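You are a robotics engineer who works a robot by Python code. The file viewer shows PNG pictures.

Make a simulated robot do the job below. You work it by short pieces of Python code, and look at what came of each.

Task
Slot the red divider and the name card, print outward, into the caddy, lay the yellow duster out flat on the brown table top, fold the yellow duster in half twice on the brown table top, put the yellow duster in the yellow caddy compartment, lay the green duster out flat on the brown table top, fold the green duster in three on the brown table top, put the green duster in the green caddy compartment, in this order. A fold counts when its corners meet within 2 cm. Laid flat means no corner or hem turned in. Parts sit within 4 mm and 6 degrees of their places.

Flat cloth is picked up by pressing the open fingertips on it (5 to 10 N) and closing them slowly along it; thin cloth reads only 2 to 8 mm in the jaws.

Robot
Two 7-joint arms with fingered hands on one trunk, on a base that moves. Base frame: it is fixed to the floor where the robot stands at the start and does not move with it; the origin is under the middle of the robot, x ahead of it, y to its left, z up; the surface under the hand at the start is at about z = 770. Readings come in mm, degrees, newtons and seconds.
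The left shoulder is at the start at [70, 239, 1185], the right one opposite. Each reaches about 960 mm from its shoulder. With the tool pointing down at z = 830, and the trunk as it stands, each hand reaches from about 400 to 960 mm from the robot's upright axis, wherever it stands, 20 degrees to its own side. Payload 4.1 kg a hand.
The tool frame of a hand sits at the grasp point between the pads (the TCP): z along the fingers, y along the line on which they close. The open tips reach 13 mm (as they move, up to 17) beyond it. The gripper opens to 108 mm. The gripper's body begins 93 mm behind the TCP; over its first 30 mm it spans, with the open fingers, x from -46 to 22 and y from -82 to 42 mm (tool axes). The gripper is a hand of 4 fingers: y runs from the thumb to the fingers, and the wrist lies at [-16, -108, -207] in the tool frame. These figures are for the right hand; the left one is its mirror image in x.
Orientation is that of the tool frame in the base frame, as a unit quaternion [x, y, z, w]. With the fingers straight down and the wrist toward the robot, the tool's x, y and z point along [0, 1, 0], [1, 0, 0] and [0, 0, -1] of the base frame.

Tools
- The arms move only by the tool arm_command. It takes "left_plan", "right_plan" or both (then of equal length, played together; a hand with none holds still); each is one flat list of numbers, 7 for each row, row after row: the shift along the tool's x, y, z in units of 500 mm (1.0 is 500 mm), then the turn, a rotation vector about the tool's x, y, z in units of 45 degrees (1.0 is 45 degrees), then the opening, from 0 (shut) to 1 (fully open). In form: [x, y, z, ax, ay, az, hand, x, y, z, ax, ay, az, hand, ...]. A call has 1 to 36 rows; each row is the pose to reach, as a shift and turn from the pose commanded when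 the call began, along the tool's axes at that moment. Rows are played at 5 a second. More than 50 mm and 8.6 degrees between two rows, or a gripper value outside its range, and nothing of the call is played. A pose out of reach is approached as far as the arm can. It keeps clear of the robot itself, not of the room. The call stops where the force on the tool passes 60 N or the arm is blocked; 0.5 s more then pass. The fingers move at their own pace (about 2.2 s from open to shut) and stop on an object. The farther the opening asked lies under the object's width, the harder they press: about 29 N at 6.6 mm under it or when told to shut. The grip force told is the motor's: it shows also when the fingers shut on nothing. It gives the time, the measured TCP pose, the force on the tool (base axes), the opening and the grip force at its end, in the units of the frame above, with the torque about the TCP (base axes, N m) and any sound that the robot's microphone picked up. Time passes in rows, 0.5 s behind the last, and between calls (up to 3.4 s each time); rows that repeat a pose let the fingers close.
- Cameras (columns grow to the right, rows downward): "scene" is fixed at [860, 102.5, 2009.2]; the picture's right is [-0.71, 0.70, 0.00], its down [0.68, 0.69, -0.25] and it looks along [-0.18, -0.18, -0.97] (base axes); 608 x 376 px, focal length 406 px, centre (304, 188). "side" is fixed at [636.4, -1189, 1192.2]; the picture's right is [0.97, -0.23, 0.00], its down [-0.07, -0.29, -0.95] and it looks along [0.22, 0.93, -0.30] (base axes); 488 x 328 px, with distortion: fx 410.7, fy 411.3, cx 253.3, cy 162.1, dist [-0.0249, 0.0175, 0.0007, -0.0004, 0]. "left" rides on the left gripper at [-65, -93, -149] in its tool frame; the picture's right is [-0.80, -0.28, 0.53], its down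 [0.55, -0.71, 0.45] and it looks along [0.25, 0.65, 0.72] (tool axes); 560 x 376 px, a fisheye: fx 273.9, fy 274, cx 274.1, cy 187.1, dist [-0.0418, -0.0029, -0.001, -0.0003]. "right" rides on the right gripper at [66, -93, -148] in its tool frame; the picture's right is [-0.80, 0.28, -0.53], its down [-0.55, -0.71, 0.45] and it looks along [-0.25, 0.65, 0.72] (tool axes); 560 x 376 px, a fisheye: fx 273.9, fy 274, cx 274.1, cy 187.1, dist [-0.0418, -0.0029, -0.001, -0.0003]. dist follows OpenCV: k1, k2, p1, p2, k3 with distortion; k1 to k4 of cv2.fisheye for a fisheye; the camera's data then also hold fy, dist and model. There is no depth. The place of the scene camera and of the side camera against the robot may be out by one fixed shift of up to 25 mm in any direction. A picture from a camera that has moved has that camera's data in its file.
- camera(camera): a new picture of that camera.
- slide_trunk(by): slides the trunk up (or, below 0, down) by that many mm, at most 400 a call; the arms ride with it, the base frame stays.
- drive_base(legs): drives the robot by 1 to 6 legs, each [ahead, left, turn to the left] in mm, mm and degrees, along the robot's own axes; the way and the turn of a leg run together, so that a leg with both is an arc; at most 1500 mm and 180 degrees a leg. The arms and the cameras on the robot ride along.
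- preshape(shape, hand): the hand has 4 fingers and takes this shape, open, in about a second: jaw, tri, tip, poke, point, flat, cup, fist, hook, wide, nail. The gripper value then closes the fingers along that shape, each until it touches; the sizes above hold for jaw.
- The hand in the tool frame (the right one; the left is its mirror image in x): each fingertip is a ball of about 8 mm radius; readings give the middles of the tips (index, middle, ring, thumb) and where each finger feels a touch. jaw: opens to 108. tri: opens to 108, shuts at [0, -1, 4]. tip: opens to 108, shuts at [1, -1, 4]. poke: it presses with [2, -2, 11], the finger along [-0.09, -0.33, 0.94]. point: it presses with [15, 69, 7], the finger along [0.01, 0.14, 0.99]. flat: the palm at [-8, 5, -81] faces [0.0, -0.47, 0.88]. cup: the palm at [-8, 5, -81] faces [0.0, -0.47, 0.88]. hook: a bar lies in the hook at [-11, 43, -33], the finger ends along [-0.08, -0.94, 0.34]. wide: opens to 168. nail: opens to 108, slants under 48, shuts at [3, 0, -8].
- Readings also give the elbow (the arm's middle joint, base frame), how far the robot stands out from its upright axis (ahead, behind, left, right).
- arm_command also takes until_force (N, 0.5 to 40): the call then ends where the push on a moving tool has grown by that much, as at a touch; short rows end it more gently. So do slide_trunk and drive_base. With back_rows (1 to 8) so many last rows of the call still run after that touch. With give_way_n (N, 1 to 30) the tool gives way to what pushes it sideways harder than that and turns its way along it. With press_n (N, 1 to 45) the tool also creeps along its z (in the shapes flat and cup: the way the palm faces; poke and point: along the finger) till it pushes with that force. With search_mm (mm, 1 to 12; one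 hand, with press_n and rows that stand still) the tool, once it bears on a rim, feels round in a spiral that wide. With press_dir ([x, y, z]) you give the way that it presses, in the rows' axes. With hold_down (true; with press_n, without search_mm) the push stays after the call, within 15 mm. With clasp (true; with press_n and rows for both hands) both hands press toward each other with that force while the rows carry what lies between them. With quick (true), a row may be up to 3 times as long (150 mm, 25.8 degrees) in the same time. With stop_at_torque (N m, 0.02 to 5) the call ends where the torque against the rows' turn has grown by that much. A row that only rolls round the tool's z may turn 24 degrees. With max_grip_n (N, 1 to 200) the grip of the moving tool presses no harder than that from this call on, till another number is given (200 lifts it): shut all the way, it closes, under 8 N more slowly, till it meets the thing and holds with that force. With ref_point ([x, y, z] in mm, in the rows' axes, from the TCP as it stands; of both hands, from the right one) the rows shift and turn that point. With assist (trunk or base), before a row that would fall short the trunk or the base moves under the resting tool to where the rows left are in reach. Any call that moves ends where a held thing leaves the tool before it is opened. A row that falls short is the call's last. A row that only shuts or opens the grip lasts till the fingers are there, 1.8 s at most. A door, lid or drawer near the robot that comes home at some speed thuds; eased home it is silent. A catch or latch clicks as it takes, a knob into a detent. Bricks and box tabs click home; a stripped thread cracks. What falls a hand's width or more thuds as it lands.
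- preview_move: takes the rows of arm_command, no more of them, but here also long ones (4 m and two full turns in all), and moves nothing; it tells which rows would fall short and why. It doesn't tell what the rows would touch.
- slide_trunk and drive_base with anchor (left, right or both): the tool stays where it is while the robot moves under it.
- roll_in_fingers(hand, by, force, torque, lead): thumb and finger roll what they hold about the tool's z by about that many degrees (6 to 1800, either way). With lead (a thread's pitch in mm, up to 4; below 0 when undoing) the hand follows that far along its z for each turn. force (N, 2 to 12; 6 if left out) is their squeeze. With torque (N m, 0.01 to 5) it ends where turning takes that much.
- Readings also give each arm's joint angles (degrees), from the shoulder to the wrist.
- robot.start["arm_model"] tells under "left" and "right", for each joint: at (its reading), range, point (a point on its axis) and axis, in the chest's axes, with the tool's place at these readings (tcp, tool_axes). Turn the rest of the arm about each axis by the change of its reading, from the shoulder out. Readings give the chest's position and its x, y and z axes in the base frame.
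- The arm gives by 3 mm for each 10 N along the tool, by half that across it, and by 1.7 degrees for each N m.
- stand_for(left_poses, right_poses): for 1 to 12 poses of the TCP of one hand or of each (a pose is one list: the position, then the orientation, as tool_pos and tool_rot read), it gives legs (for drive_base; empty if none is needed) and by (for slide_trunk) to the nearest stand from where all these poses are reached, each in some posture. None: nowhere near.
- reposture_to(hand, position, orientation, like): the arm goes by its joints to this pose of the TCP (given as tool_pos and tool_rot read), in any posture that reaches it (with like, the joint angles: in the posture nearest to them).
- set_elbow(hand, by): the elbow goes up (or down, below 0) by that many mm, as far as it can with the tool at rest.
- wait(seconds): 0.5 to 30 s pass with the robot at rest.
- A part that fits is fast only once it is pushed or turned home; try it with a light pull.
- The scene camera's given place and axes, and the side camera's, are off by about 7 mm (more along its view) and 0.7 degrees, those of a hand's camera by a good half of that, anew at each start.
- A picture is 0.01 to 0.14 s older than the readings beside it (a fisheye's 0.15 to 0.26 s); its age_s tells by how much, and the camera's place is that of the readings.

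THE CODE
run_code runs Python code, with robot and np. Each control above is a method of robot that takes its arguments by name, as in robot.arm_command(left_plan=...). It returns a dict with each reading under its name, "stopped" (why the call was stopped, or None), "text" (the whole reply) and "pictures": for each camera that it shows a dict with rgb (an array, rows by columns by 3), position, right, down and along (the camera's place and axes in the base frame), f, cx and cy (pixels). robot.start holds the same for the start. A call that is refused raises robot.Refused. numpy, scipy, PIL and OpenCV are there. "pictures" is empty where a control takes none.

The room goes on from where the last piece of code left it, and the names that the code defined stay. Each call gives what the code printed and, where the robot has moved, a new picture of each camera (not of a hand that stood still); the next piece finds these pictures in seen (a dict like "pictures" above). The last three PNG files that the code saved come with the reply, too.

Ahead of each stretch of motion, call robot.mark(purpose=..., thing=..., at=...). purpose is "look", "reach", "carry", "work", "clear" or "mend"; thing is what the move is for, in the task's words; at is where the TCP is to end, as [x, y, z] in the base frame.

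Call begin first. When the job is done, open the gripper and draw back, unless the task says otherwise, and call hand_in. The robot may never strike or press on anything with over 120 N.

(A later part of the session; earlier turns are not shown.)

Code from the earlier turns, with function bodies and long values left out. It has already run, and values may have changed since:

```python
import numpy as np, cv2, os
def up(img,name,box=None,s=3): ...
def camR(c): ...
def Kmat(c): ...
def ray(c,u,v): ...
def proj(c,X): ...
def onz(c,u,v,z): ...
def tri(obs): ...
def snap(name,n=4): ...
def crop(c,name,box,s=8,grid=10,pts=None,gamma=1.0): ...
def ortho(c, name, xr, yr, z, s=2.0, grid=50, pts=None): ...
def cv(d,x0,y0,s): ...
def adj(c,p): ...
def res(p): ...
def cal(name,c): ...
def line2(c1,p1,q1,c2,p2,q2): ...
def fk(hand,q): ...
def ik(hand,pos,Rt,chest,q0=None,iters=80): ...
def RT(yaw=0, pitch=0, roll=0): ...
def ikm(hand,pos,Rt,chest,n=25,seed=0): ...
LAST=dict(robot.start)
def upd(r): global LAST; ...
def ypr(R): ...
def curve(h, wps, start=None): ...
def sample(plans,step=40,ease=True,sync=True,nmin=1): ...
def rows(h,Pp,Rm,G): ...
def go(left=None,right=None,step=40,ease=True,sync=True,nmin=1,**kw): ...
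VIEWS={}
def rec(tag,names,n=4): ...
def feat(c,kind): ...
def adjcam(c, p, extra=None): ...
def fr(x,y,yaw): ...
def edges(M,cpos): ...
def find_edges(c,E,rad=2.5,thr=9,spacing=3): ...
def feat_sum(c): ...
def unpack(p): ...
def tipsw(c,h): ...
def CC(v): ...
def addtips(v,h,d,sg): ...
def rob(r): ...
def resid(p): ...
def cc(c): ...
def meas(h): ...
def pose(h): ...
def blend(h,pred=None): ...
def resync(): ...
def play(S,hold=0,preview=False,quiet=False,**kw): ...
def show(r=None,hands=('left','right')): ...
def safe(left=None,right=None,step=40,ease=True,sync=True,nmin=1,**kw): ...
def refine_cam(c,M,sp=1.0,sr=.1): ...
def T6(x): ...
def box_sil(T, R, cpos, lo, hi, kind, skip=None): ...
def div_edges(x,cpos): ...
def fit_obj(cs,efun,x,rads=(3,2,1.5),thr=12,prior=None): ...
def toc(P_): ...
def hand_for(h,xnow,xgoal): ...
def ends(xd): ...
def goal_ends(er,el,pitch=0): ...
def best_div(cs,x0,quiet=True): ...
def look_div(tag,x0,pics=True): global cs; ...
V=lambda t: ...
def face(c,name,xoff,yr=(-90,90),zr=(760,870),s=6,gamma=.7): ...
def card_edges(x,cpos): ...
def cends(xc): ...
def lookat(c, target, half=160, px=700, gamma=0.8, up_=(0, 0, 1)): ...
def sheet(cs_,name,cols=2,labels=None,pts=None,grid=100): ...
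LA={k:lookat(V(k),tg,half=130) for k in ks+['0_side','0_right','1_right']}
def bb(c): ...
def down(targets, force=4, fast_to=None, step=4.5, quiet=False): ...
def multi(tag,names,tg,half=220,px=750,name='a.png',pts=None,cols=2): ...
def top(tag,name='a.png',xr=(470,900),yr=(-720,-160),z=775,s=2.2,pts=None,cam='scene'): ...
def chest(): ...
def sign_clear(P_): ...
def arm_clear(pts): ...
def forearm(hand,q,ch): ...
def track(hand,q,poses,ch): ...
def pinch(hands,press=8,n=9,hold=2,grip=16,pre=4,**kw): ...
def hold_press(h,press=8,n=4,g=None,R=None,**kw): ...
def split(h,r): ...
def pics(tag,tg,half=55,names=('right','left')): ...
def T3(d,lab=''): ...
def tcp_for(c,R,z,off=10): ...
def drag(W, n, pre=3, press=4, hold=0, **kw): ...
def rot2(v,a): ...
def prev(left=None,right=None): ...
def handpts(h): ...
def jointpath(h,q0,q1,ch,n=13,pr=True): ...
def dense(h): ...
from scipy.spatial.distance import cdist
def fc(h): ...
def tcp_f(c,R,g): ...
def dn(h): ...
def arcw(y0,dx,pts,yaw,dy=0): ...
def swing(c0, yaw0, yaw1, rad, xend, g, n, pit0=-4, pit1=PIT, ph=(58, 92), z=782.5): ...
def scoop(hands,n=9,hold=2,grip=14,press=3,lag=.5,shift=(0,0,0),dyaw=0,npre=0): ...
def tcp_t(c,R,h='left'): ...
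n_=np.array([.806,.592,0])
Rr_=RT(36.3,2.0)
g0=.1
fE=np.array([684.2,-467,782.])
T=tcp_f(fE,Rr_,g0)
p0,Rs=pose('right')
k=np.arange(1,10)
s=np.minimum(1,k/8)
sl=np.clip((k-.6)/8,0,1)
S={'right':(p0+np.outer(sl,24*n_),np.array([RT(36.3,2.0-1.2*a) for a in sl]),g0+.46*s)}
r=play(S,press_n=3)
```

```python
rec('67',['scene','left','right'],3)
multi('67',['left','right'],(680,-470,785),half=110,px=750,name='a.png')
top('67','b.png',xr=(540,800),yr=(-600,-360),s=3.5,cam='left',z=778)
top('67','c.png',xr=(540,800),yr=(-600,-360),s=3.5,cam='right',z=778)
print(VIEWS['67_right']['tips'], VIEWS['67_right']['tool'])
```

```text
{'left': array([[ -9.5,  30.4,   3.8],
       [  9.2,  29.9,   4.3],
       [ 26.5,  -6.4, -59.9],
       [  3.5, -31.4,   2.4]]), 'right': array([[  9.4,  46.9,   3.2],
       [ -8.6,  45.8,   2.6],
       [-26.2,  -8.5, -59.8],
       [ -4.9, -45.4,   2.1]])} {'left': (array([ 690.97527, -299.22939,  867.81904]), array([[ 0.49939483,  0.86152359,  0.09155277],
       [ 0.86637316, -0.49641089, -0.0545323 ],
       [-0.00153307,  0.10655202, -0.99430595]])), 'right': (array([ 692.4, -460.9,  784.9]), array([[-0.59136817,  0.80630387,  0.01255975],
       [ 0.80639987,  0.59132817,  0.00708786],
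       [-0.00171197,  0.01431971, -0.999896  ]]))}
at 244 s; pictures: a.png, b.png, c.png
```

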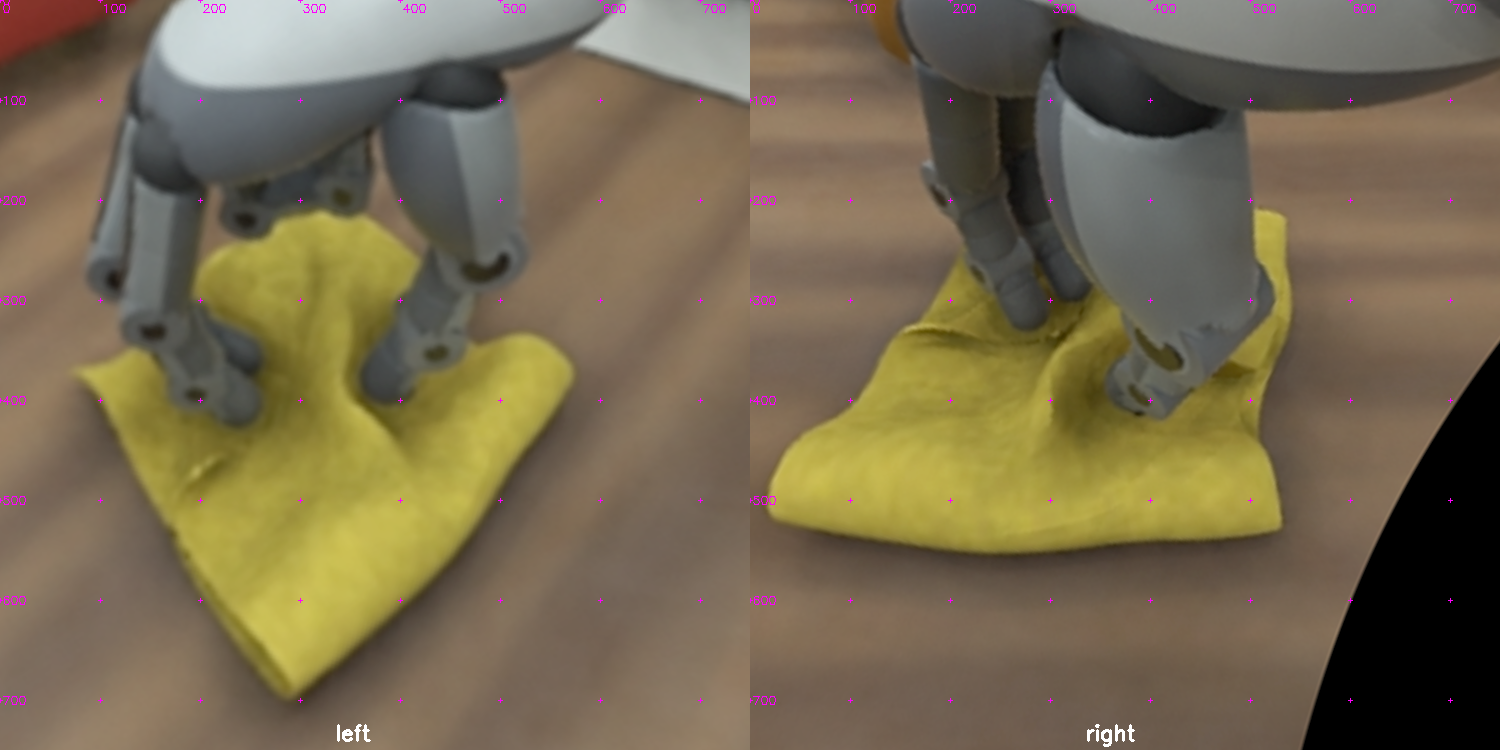

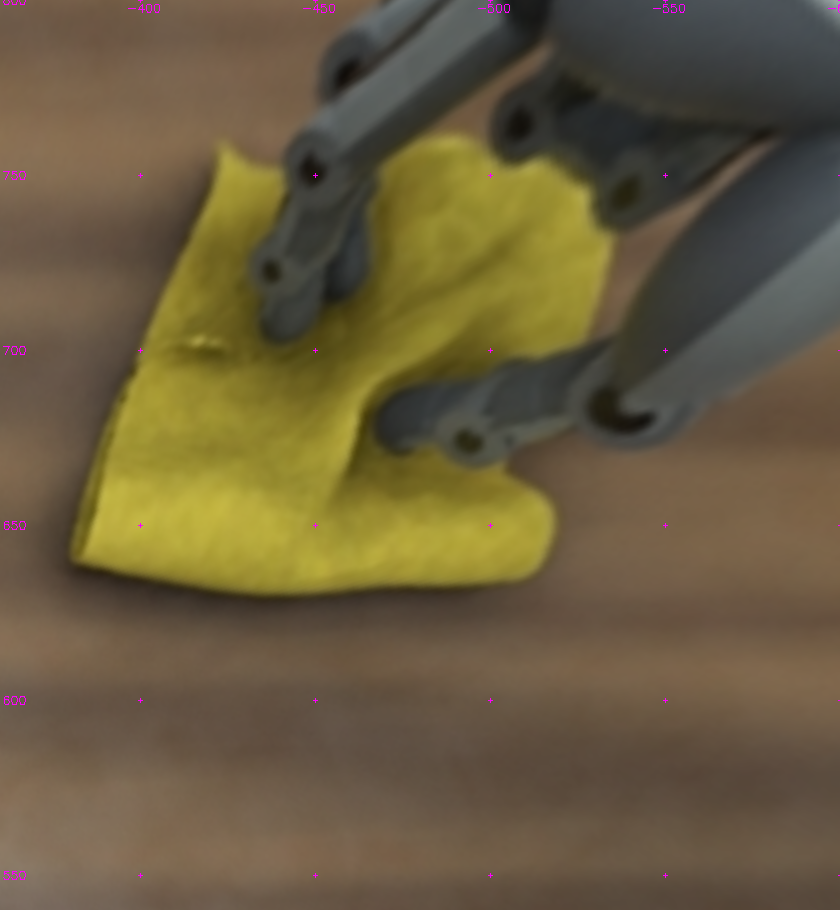

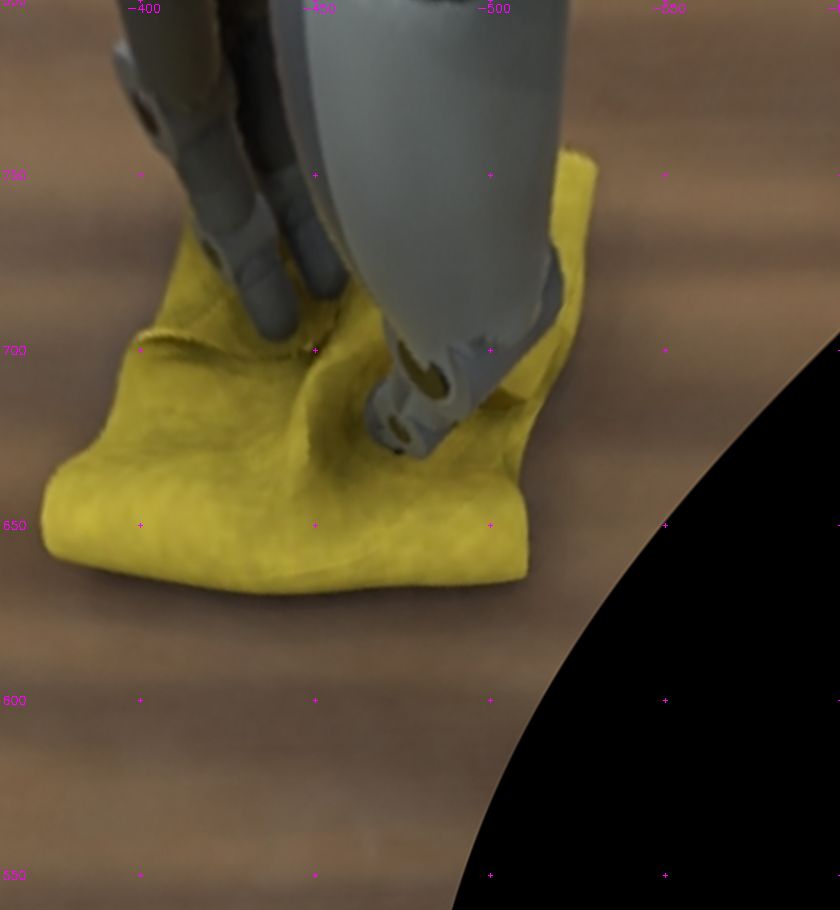

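```python
p0,Rs=pose('right')
robot.mark(purpose='mend',thing='yellow duster',at=[640,-540,870])
r=go(right=[(p0+[0,0,10],Rs,.5),(p0+[0,0,45],Rs,.5),((640,-540,872),RT(25,6),.5)],step=22)
print(LAST['right_fingertips'])
rec('68',['scene','left','right'],3)
multi('68',['left','right'],(690,-460,785),half=110,px=750,name='a.png')
top('68','b.png',xr=(560,820),yr=(-600,-340),s=3.3)
```

```text
t 245.7 stopped None
  right [ 640.6 -538.8  870.6] est [ 640.2 -539.6  871.6] ypr [24.9  6.   0.3] F [0.3, -0.4, 0.3] M [0.03, 0.01, 0.01] w 52.9 g 0.2 q [41, 53, -74, 126, 12, -62, 69] elb [403, -922, 1087]
  > right joints allow a turn about the tool's z of: [60.0, -60.0]
[[9.5, 34.3, 4.2], [-9.1, 34.9, 4.1], [-26.4, -8.0, -59.0], [-2.8, -34.7, 2.4]]
at 246 s; pictures: scene, right, side, a.png, b.png
```

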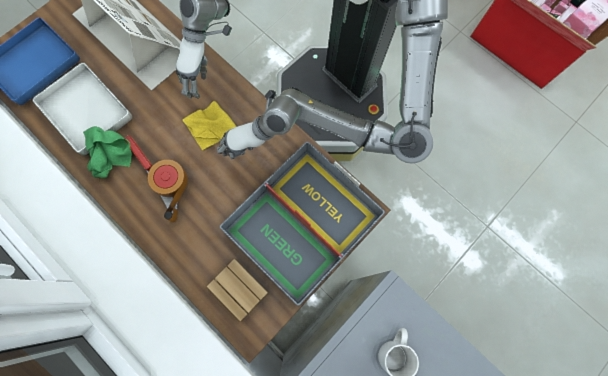

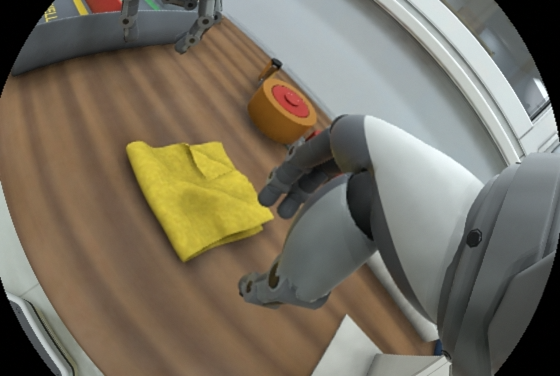

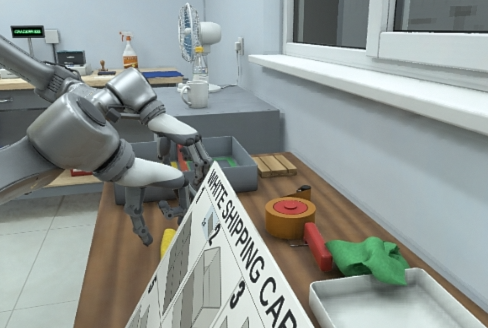

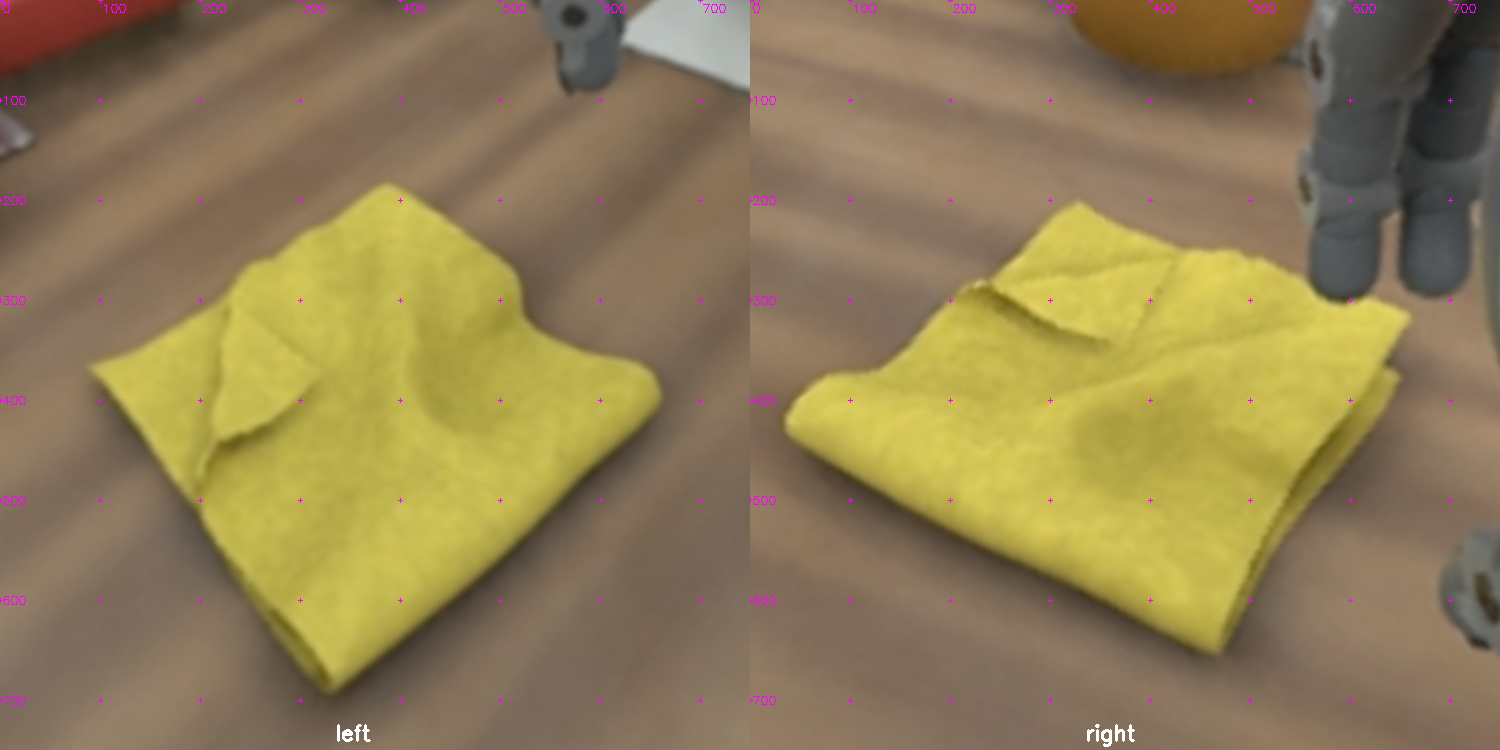

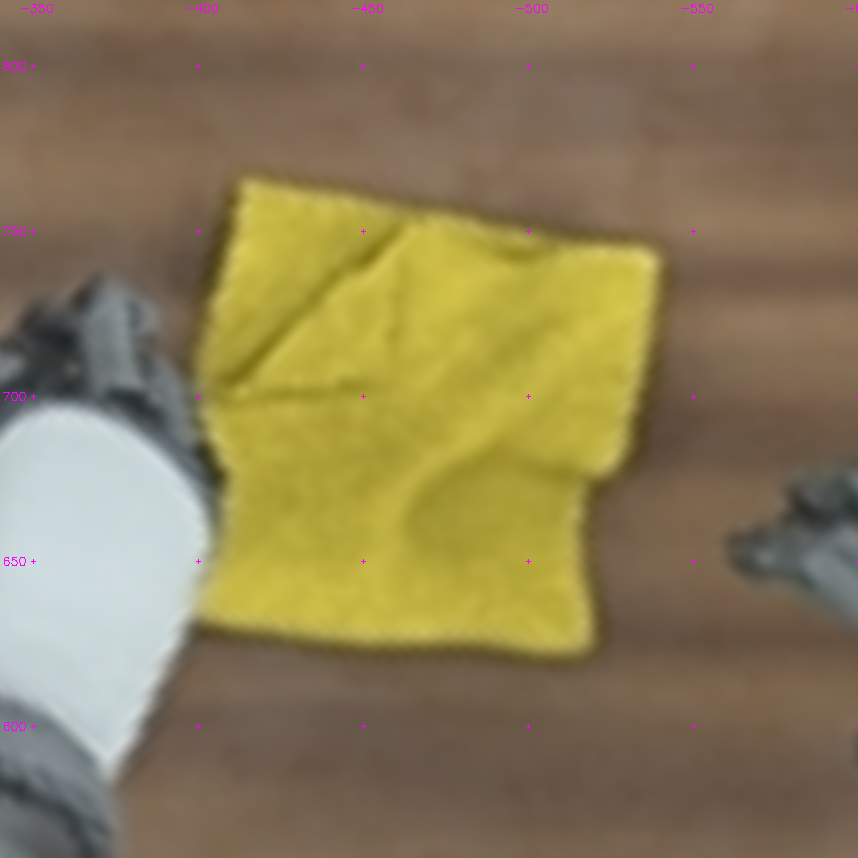

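```python
tip=T3({'68_left':(320,374),'68_right':(367,345)},'ear tip')
T3({'68_left':(388,184),'68_right':(660,316)},'upper right')
print('lower right',[onz(LA['68_right'],651,377,z).round(1) for z in(774,778,782)])
T3({'68_left':(89,368),'68_right':(329,202)},'inner left')
T3({'68_left':(660,400),'68_right':(470,655)},'spine right'); T3({'68_left':(332,692),'68_right':(37,425)},'spine left')
n_=np.array([.76,.65,0])
Rp=RT(38,25); Rw=RT(-52,20)
def tcp_th(c,R,g,h): return np.array(c,float)-R@np.array([(1 if h=='left' else -1)*g*7,-(g*54+8),3.])
cp=np.array([640,-497,782.]); cw=np.array([704,-458,782.])+9*n_
wr=[(tcp_th(cp+[0,0,20],Rp,.2,'right'),Rp,.2),(tcp_th(cp,Rp,.2,'right'),Rp,.2),(tcp_th(cp,Rp,.2,'right'),Rp,.2)]
wl=[(tcp_th(cw+[0,0,25],Rw,.3,'left'),Rw,.3),(tcp_th(cw,Rw,.3,'left'),Rw,.3),(tcp_th(cw+55*n_,Rw,.3,'left'),Rw,.3)]
prev(wl,wr)
A=dense('right')@Rp.T+wr[1][0]; B=dense('left')@Rw.T+wl[1][0]; print('gap',cdist(A,B).min())
```

```text
ear tip [ 704.2 -452.   781. ] [[1, 2], [1, -2]]
upper right [ 745.  -532.7  785. ] [[0, 1], [0, -1]]
lower right [array([ 729.2, -535.5,  774. ]), array([ 725.7, -535.4,  778. ]), array([ 722.1, -535.3,  782. ])]
inner left [ 765.1 -412.2  775.3] [[0, 0], [0, 0]]
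spine right [ 622.8 -512.9  776.1] [[2, 2], [2, -3]]
spine left [ 635.6 -379.2  786.2] [[-3, -4], [-2, 4]]
every row is in reach
left fingertips at the last pose, as now bent (base frame): [[774.0, -465.0, 801.0], [789.0, -453.0, 801.0], [768.0, -397.0, 849.0], [749.0, -411.0, 781.0]]
right fingertips at the last pose, as now bent (base frame): [[672.0, -460.0, 804.0], [684.0, -473.0, 804.0], [644.0, -528.0, 843.0], [630.0, -508.0, 776.0]]
gap 15.270739767543889
at 246 s; pictures: scene, side
```

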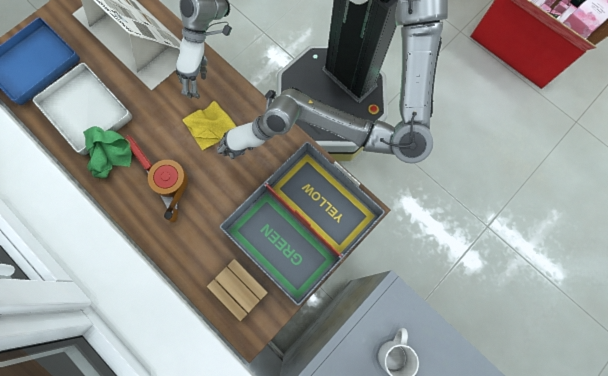

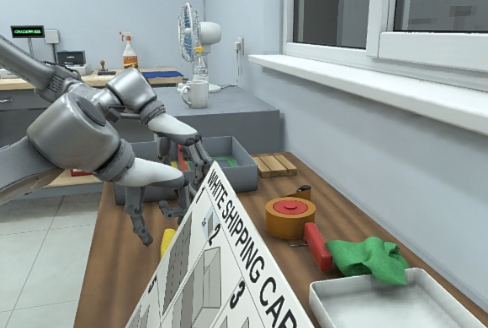

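```python
Rp=RT(38,30); 
for ro in(-12,12):
    Rw=RT(-52,20,ro); print(ro,'lean of body',(Rw@np.array([0,0,-100.]))@n_)
Rw=RT(-52,20,-12) if (RT(-52,20,-12)@np.array([0,0,-100.]))@n_>0 else RT(-52,20,12)
cp=np.array([647,-492,782.]); cw=np.array([704,-452,782.])+8*n_
Tp=tcp_th(cp,Rp,.15,'right'); Tw=tcp_th(cw,Rw,.3,'left')
A=dense('right')@Rp.T+Tp; B=dense('left')@Rw.T+Tw; print('gap',cdist(A,B).min())
robot.mark(purpose='mend',thing='yellow duster',at=Tw.tolist())
safe(left=[(Tw+[8,45,55],Rw,.3),(Tw+[3,3,22],Rw,.3)],right=[(Tp+[-5,-10,45],Rp,.15),(Tp+[0,0,18],Rp,.15)],step=25)
r=down({'right':(Tp-[0,0,6],Rp,.15),'left':(Tw+[0,0,6],Rw,.3)},force=3)
def th(h):
    p_,R_=pose(h); return R_@np.array(LAST[h+'_fingertips'][3])+p_
print(th('left'),th('right'))
rec('69',['scene','left','right'],2)
multi('69',['left','right'],(690,-460,785),half=80,px=750,name='a.png')
```

```text
-12 lean of body 22.253976843628465
12 lean of body -19.28961205726477
gap 27.631007310460127
preview: 10 rows; every row is in reach
t 248.3 stopped None
  left [ 724.2 -463.6  816.3] est [ 724.9 -462.3  815.7] ypr [-51.9  19.9 -11.9] F [0.0, 0.1, -0.6] M [0.0, 0.0, -0.02] w 31.4 g 0.0 q [43, 32, -66, 93, 49, -24, 17] elb [444, -41, 1026]
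  right [ 655.9 -483.6  810.4] est [ 656.1 -483.5  810.6] ypr [37.9 29.6  0.4] F [-0.6, -0.4, 1.0] M [-0.02, -0.01, 0.02] w 13.6 g 0.0 q [21, 42, -63, 105, -25, -26, 70] elb [316, -888, 979]
  > left joints allow a turn about the tool's z of: [10.0, -100.0]
  > right joints allow a turn about the tool's z of: [100.0, -310.0]
t 250.2 stopped stopped in row 6 (right hand): the force on the tool changed by as much as was asked; the commanded pose now lies on the row's line, as far along as the tool got
  right [ 656.4 -482.9  794.2] est [ 656.4 -482.9  794.2] ypr [37.9 29.6  0.4] F [0.6, 0.2, 2.8] M [-0.03, 0.0, -0.04] w 15.7 g 0.1 q [19, 40, -62, 102, -27, -23, 70] elb [305, -879, 966]
  left [ 722.7 -463.9  803.1] est [ 722.7 -463.9  803.1] ypr [-51.9  19.9 -11.9] F [-0.1, 0.7, 0.5] M [0.0, -0.02, 0.0] w 31.4 g 0.1 q [42, 32, -66, 92, 48, -23, 16] elb [439, -40, 1018]
  > left joints allow a turn about the tool's z of: [10.0, -90.0]
  > right joints allow a turn about the tool's z of: [100.0, -310.0]
  > stopped in row 6 (right hand): the force on the tool changed by as much as was asked; the commanded pose now lies on the row's line, as far along as the tool got
[ 711.17276203 -446.23992497  791.81042362] [ 647.34846532 -490.53952453  783.44977279]
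at 250 s; pictures: scene, right, left, side, a.png
```

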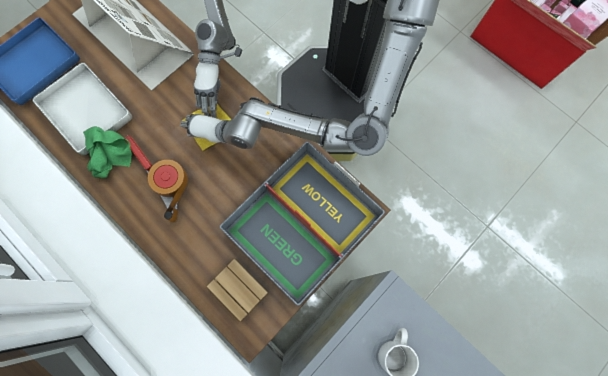

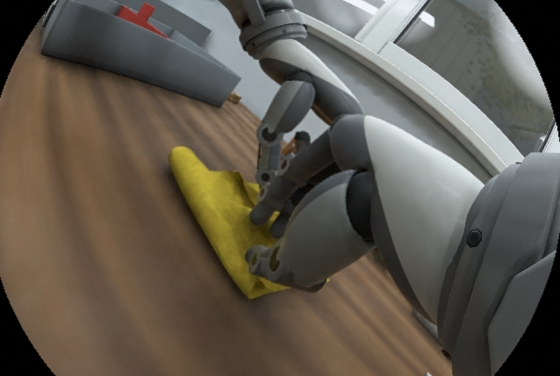

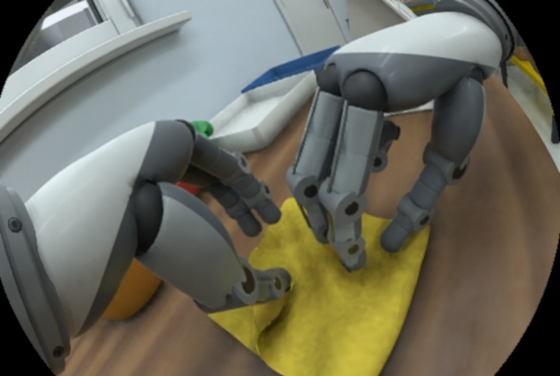

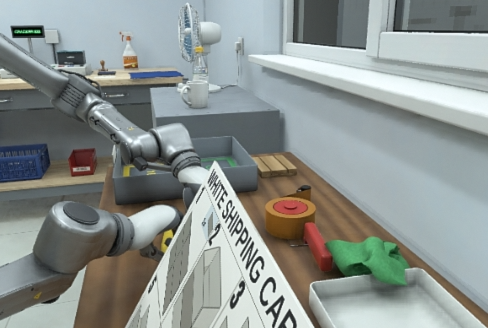

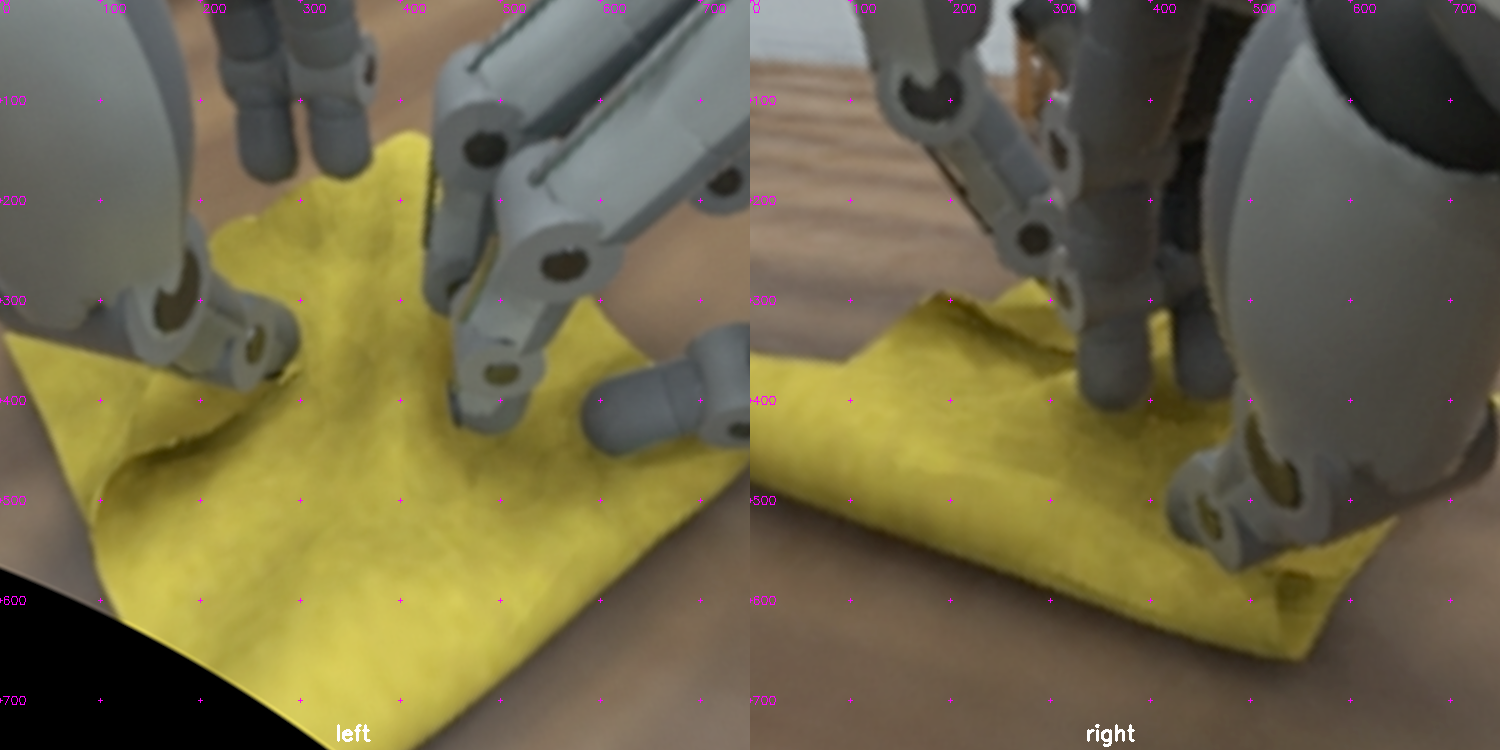

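```python
robot.mark(purpose='mend',thing='yellow duster',at=(pose('left')[0]+52*n_-[0,0,9]).tolist())
p0,Rs=pose('right')
r=play({'right':(np.array([p0]*2),np.array([Rs]*2),np.full(2,.15))},press_n=7,press_dir=dn('right'),hold_down=True)
p0,Rs=pose('left')
r=down({'left':(p0-[0,0,13],Rs,.3)},force=1.5,step=3)
print(th('left'))
e=pose('left')[0][:2]+46*n_[:2]
r=drag({'left':[(e,0)]},n=9,pre=1,press=1.5,press_dir=dn('left'))
print(th('left'),LAST['right_contact_force'])
rec('70',['scene','left','right'],2)
multi('70',['left','right'],(715,-445,785),half=80,px=750,name='a.png')
```

```text
t 251.0 stopped None
  right [ 656.  -483.4  793.8] est [ 656.  -483.4  793.8] ypr [38.1 29.8 -0.2] F [0.28, 0.61, 4.65] M [0.02, 0.07, -0.03] w 13.9 g 0.0 q [19, 39, -62, 102, -27, -23, 70] elb [302, -877, 967]
  > right joints allow a turn about the tool's z of: [100.0, -310.0]
t 252.5 stopped stopped in row 5 (left hand): the force on the tool changed by as much as was asked; the commanded pose now lies on the row's line, as far along as the tool got
  left [ 721.7 -463.   795.7] est [ 721.7 -463.   795.7] ypr [-51.9  19.9 -11.9] F [-0.3, 0.0, 0.8] M [0.04, 0.03, 0.0] w 32.8 g 0.0 q [42, 31, -67, 91, 49, -22, 16] elb [440, -43, 1019]
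  > left joints allow a turn about the tool's z of: [10.0, -90.0]
  > stopped in row 5 (left hand): the force on the tool changed by as much as was asked; the commanded pose now lies on the row's line, as far along as the tool got
[ 710.17276203 -445.33992497  784.41042362]
preview: 10 rows; every row is in reach
t 254.9 stopped None
  left [ 757.1 -435.4  796.8] est [ 757.1 -435.4  796.8] ypr [-51.9  19.9 -11.9] F [-2.0, -0.6, 2.0] M [0.01, 0.05, 0.04] w 31.6 g 0.1 q [49, 35, -73, 86, 63, -16, 8] elb [465, -36, 1059]
  > left joints allow a turn about the tool's z of: [0.0, -130.0]
[ 744.27114276 -416.45636149  785.23068792] [0.8, 1.0, 7.7]
at 255 s; pictures: scene, left, side, a.png
```

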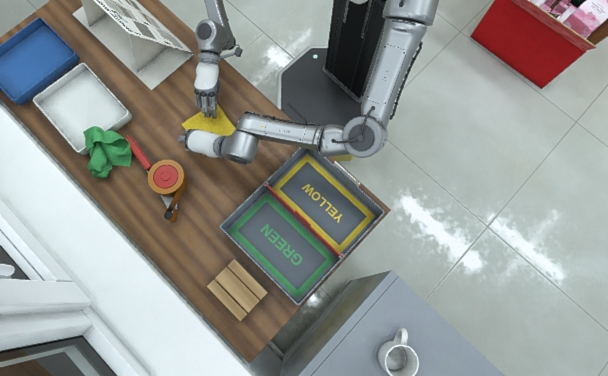

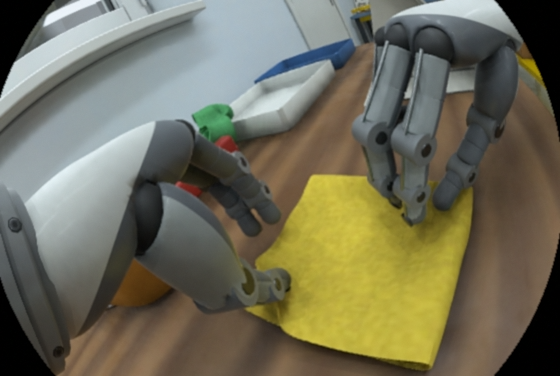

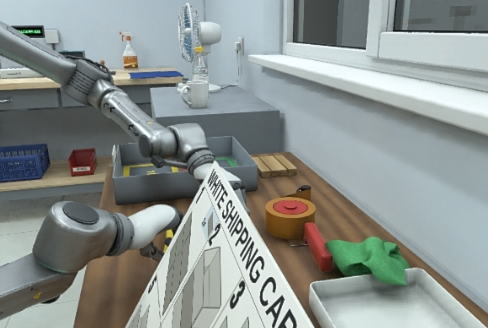

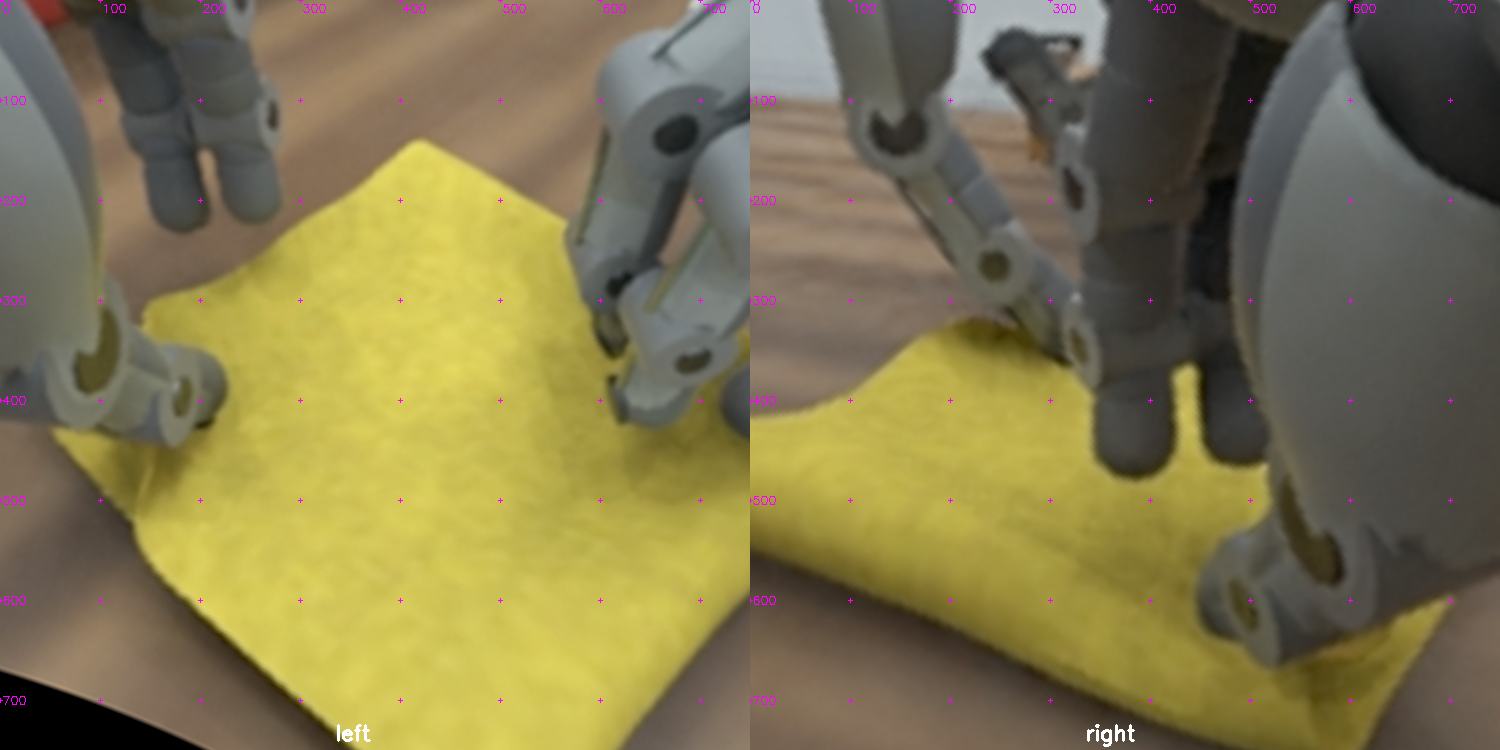

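```python
p0,Rs=pose('left'); n2=np.array([.85,.53,0])
robot.mark(purpose='mend',thing='yellow duster',at=(p0+34*n2+[0,0,35]).tolist())
r=go(left=[(p0+9*n2-[0,0,.7],Rs,.3),(p0+17*n2,Rs,.3),(p0+27*n2+[0,0,5],Rs,.3),(p0+32*n2+[0,0,32],Rs,.3)],step=9)
rec('71',['scene','left','right'],2)
multi('71',['left','right'],(725,-450,780),half=90,px=750,name='a.png')
top('71','b.png',xr=(600,820),yr=(-570,-350),s=3.6,cam='left',z=778)
```

```text
t 257.0 stopped None
  left [ 785.  -418.8  827.6] est [ 784.5 -418.5  828.4] ypr [-51.9  19.9 -11.9] F [-0.6, -0.7, 0.6] M [0.0, 0.0, 0.01] w 31.2 g 0.0 q [56, 38, -77, 85, 76, -14, 2] elb [490, -28, 1104]
  > left joints allow a turn about the tool's z of: [0.0, 0.0]
at 257 s; pictures: scene, left, side, a.png, b.png
```

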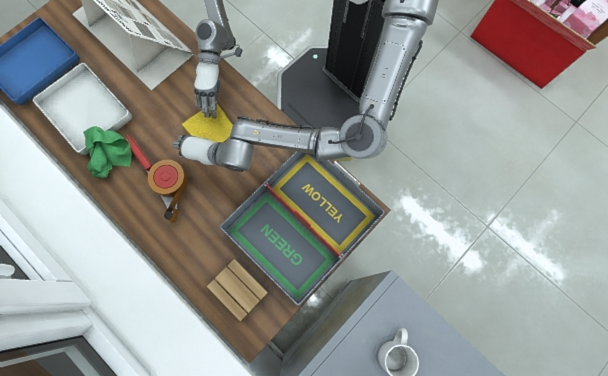

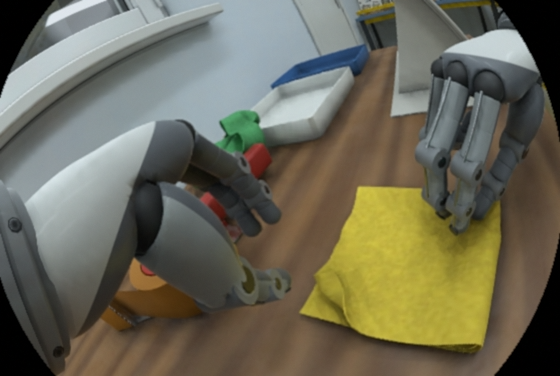

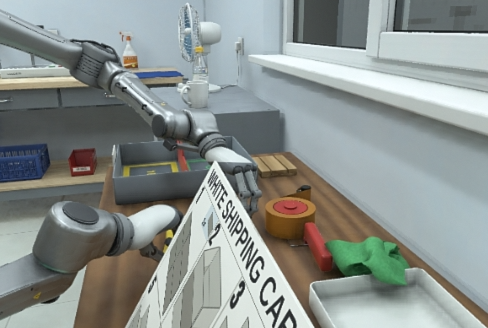

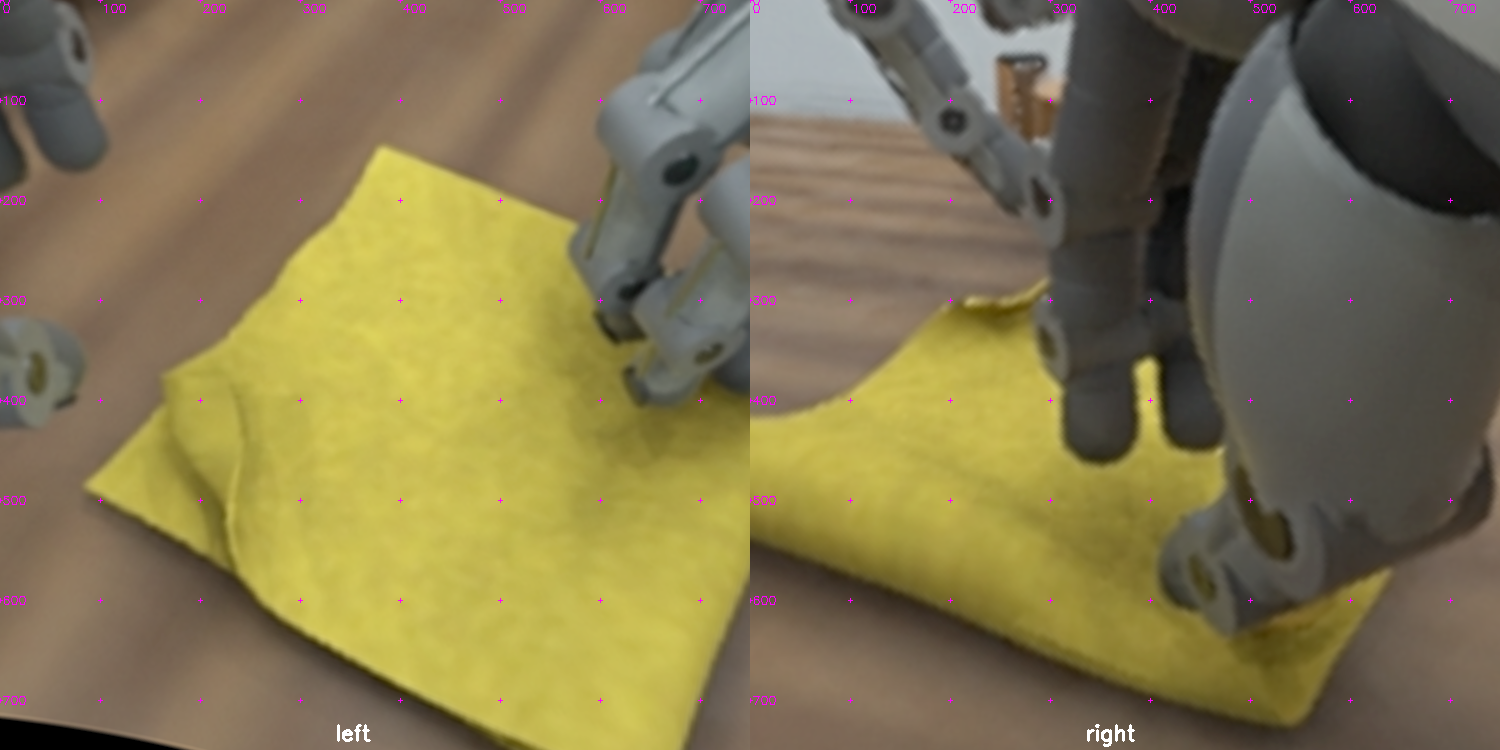

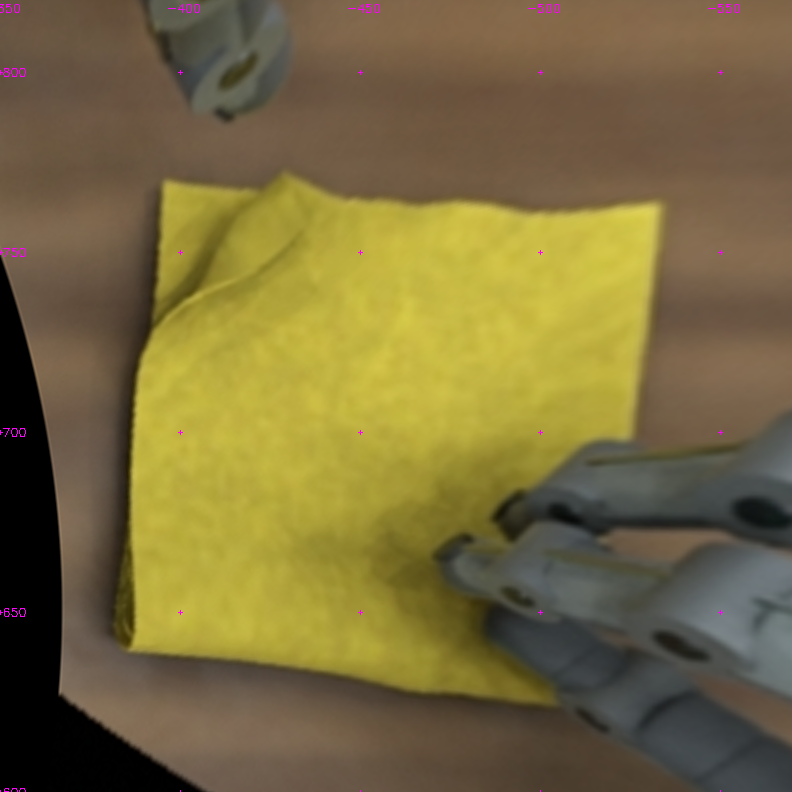

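```python
p0,Rs=pose('left'); off=p0-th('left')
def TW(*c): return (np.array(c,float)+off,Rs,.3)
robot.mark(purpose='mend',thing='yellow duster',at=TW(775,-388,815)[0].tolist())
r=go(left=[TW(740,-415,815),TW(727,-428,800),TW(727,-428,786),TW(737,-418,785.5),TW(748,-408,790),TW(755,-403,790),TW(756,-402,784.5),TW(764,-396,783.5),TW(775,-388,783),TW(783,-383,800),TW(783,-383,820)],step=9)
rec('72',['scene','left','right'],2)
multi('72',['left','right'],(735,-440,780),half=90,px=750,name='a.png')
top('72','b.png',xr=(600,820),yr=(-570,-350),s=3.6,cam='left',z=778)
```

```text
t 262.4 stopped None
  left [ 795.4 -400.3  831.1] est [ 795.7 -401.5  831.4] ypr [-51.9  19.9 -11.9] F [-0.9, -0.4, -0.5] M [-0.01, 0.02, 0.0] w 31.5 g 0.0 q [61, 40, -83, 84, 92, -11, -8] elb [502, -26, 1132]
  > left joints allow a turn about the tool's z of: [0.0, 0.0]
at 262 s; pictures: scene, left, side, a.png, b.png
```

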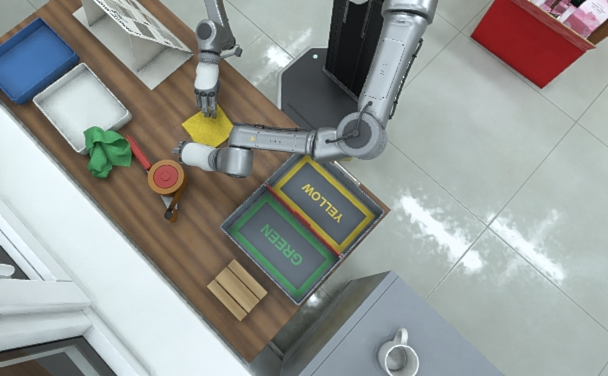

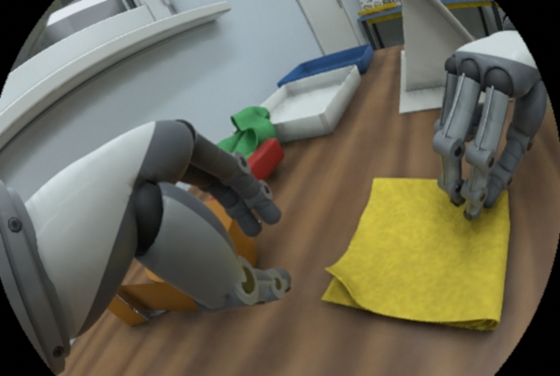

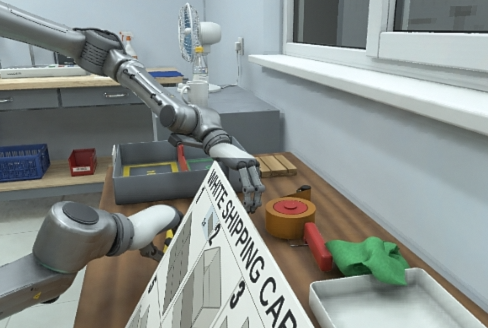

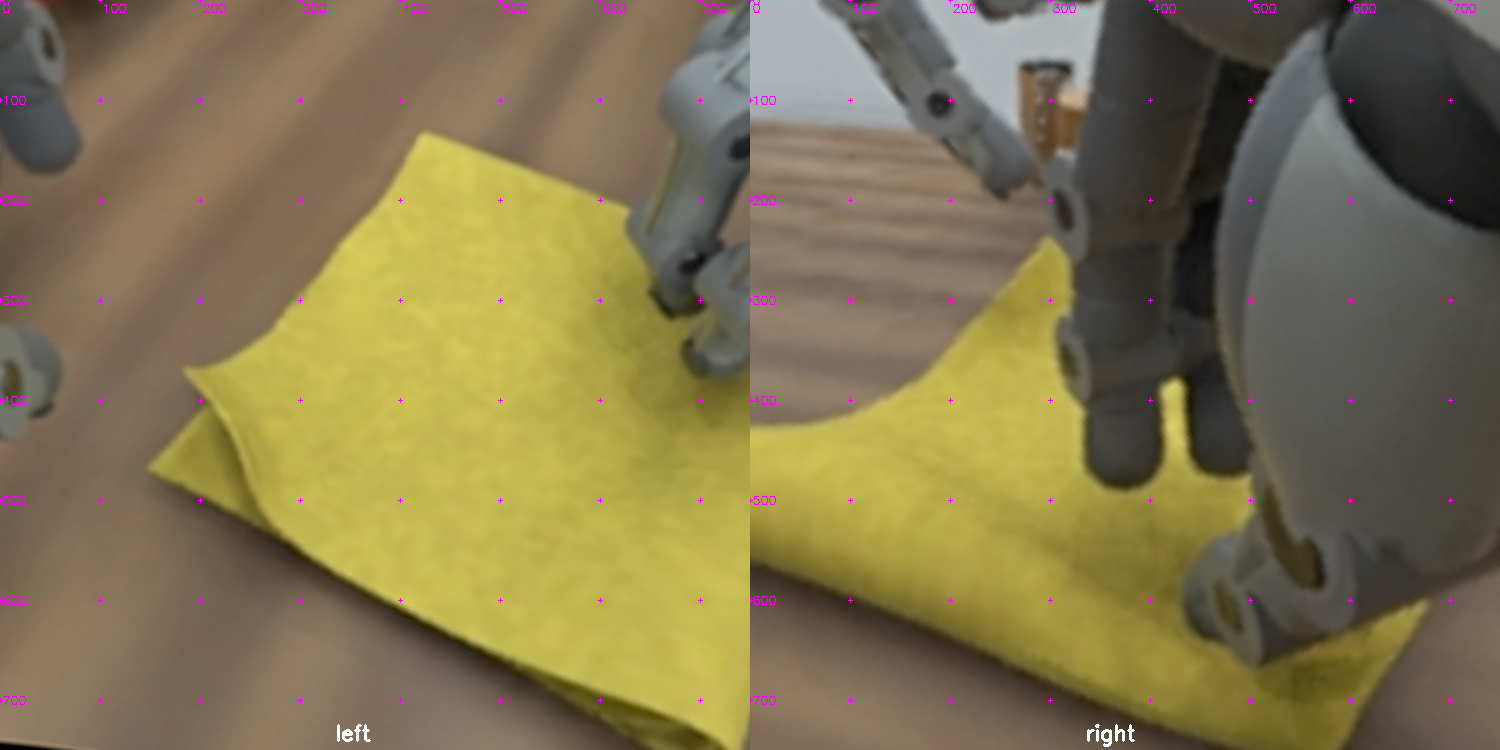

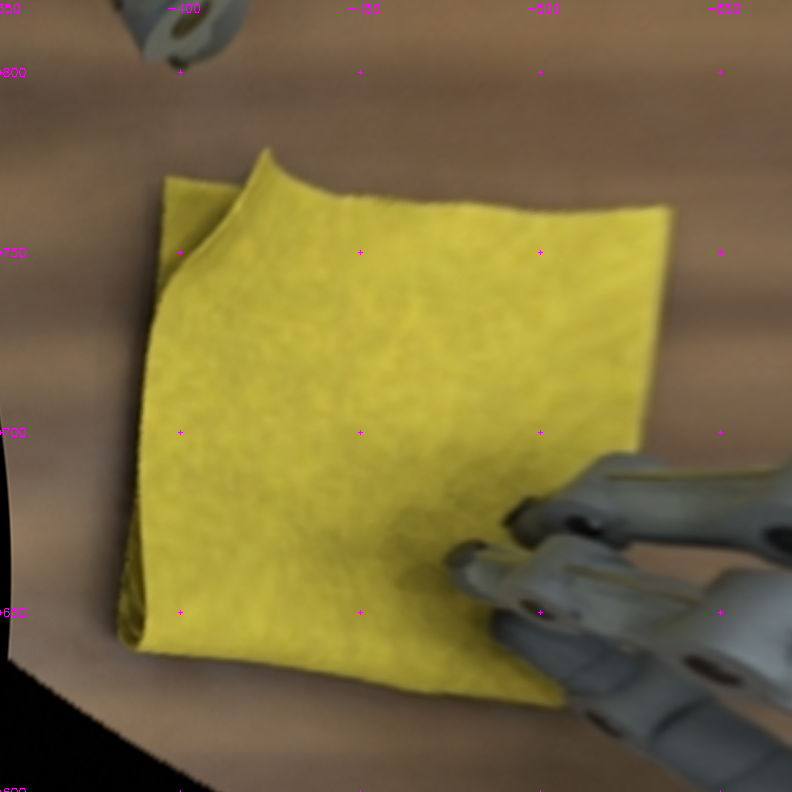

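```python
T3({'72_left':(186,369),'72_right':(297,237)},'curl tip')
robot.mark(purpose='mend',thing='yellow duster',at=TW(764,-401,783)[0].tolist())
r=go(left=[TW(752,-409,822),TW(743,-416,804),TW(752,-409,792),TW(762,-402,787)],step=12,quiet=True)
r=down({'left':TW(765,-400,779)},force=3,step=3)
print(th('left'))
p0,Rs_=pose('right')
r=go(right=[(p0+[0,0,20],Rs_,.15),((640,-560,850),RT(38,14),.15)],step=25)
rec('73',['scene','left','right'],2)
multi('73',['left','right'],(705,-470,780),half=100,px=750,name='a.png')
top('73','b.png',xr=(600,820),yr=(-570,-350),s=3.6,cam='right',z=775)
print(LAST['left_contact_force'])
```

```text
curl tip [ 762.7 -407.3  804.5] [[0, 1], [0, 0]]
t 266.1 stopped stopped in row 3 (left hand): the force on the tool changed by as much as was asked; the commanded pose now lies on the row's line, as far along as the tool got
  left [ 776.7 -419.2  794.6] est [ 776.7 -419.2  794.6] ypr [-51.9  19.9 -11.9] F [0.8, -0.3, 1.7] M [0.02, 0.0, 0.01] w 30.3 g 0.1 q [58, 36, -86, 82, 76, -6, 6] elb [498, -40, 1109]
  > left joints allow a turn about the tool's z of: [0.0, 0.0]
  > stopped in row 3 (left hand): the force on the tool changed by as much as was asked; the commanded pose now lies on the row's line, as far along as the tool got
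[ 763.75855031 -401.73176824  783.54107786]
t 268.4 stopped None
  right [ 642.2 -560.7  847.6] est [ 640.7 -560.2  849.3] ypr [37.6 13.9  0.1] F [0.4, 0.4, -0.5] M [0.02, 0.0, 0.04] w 14.7 g 0.0 q [37, 59, -77, 120, 1, -37, 67] elb [366, -956, 1102]
  > right joints allow a turn about the tool's z of: [110.0, -310.0]
[0.3, -0.5, 4.1]
at 268 s; pictures: scene, right, left, side, a.png, b.png
```

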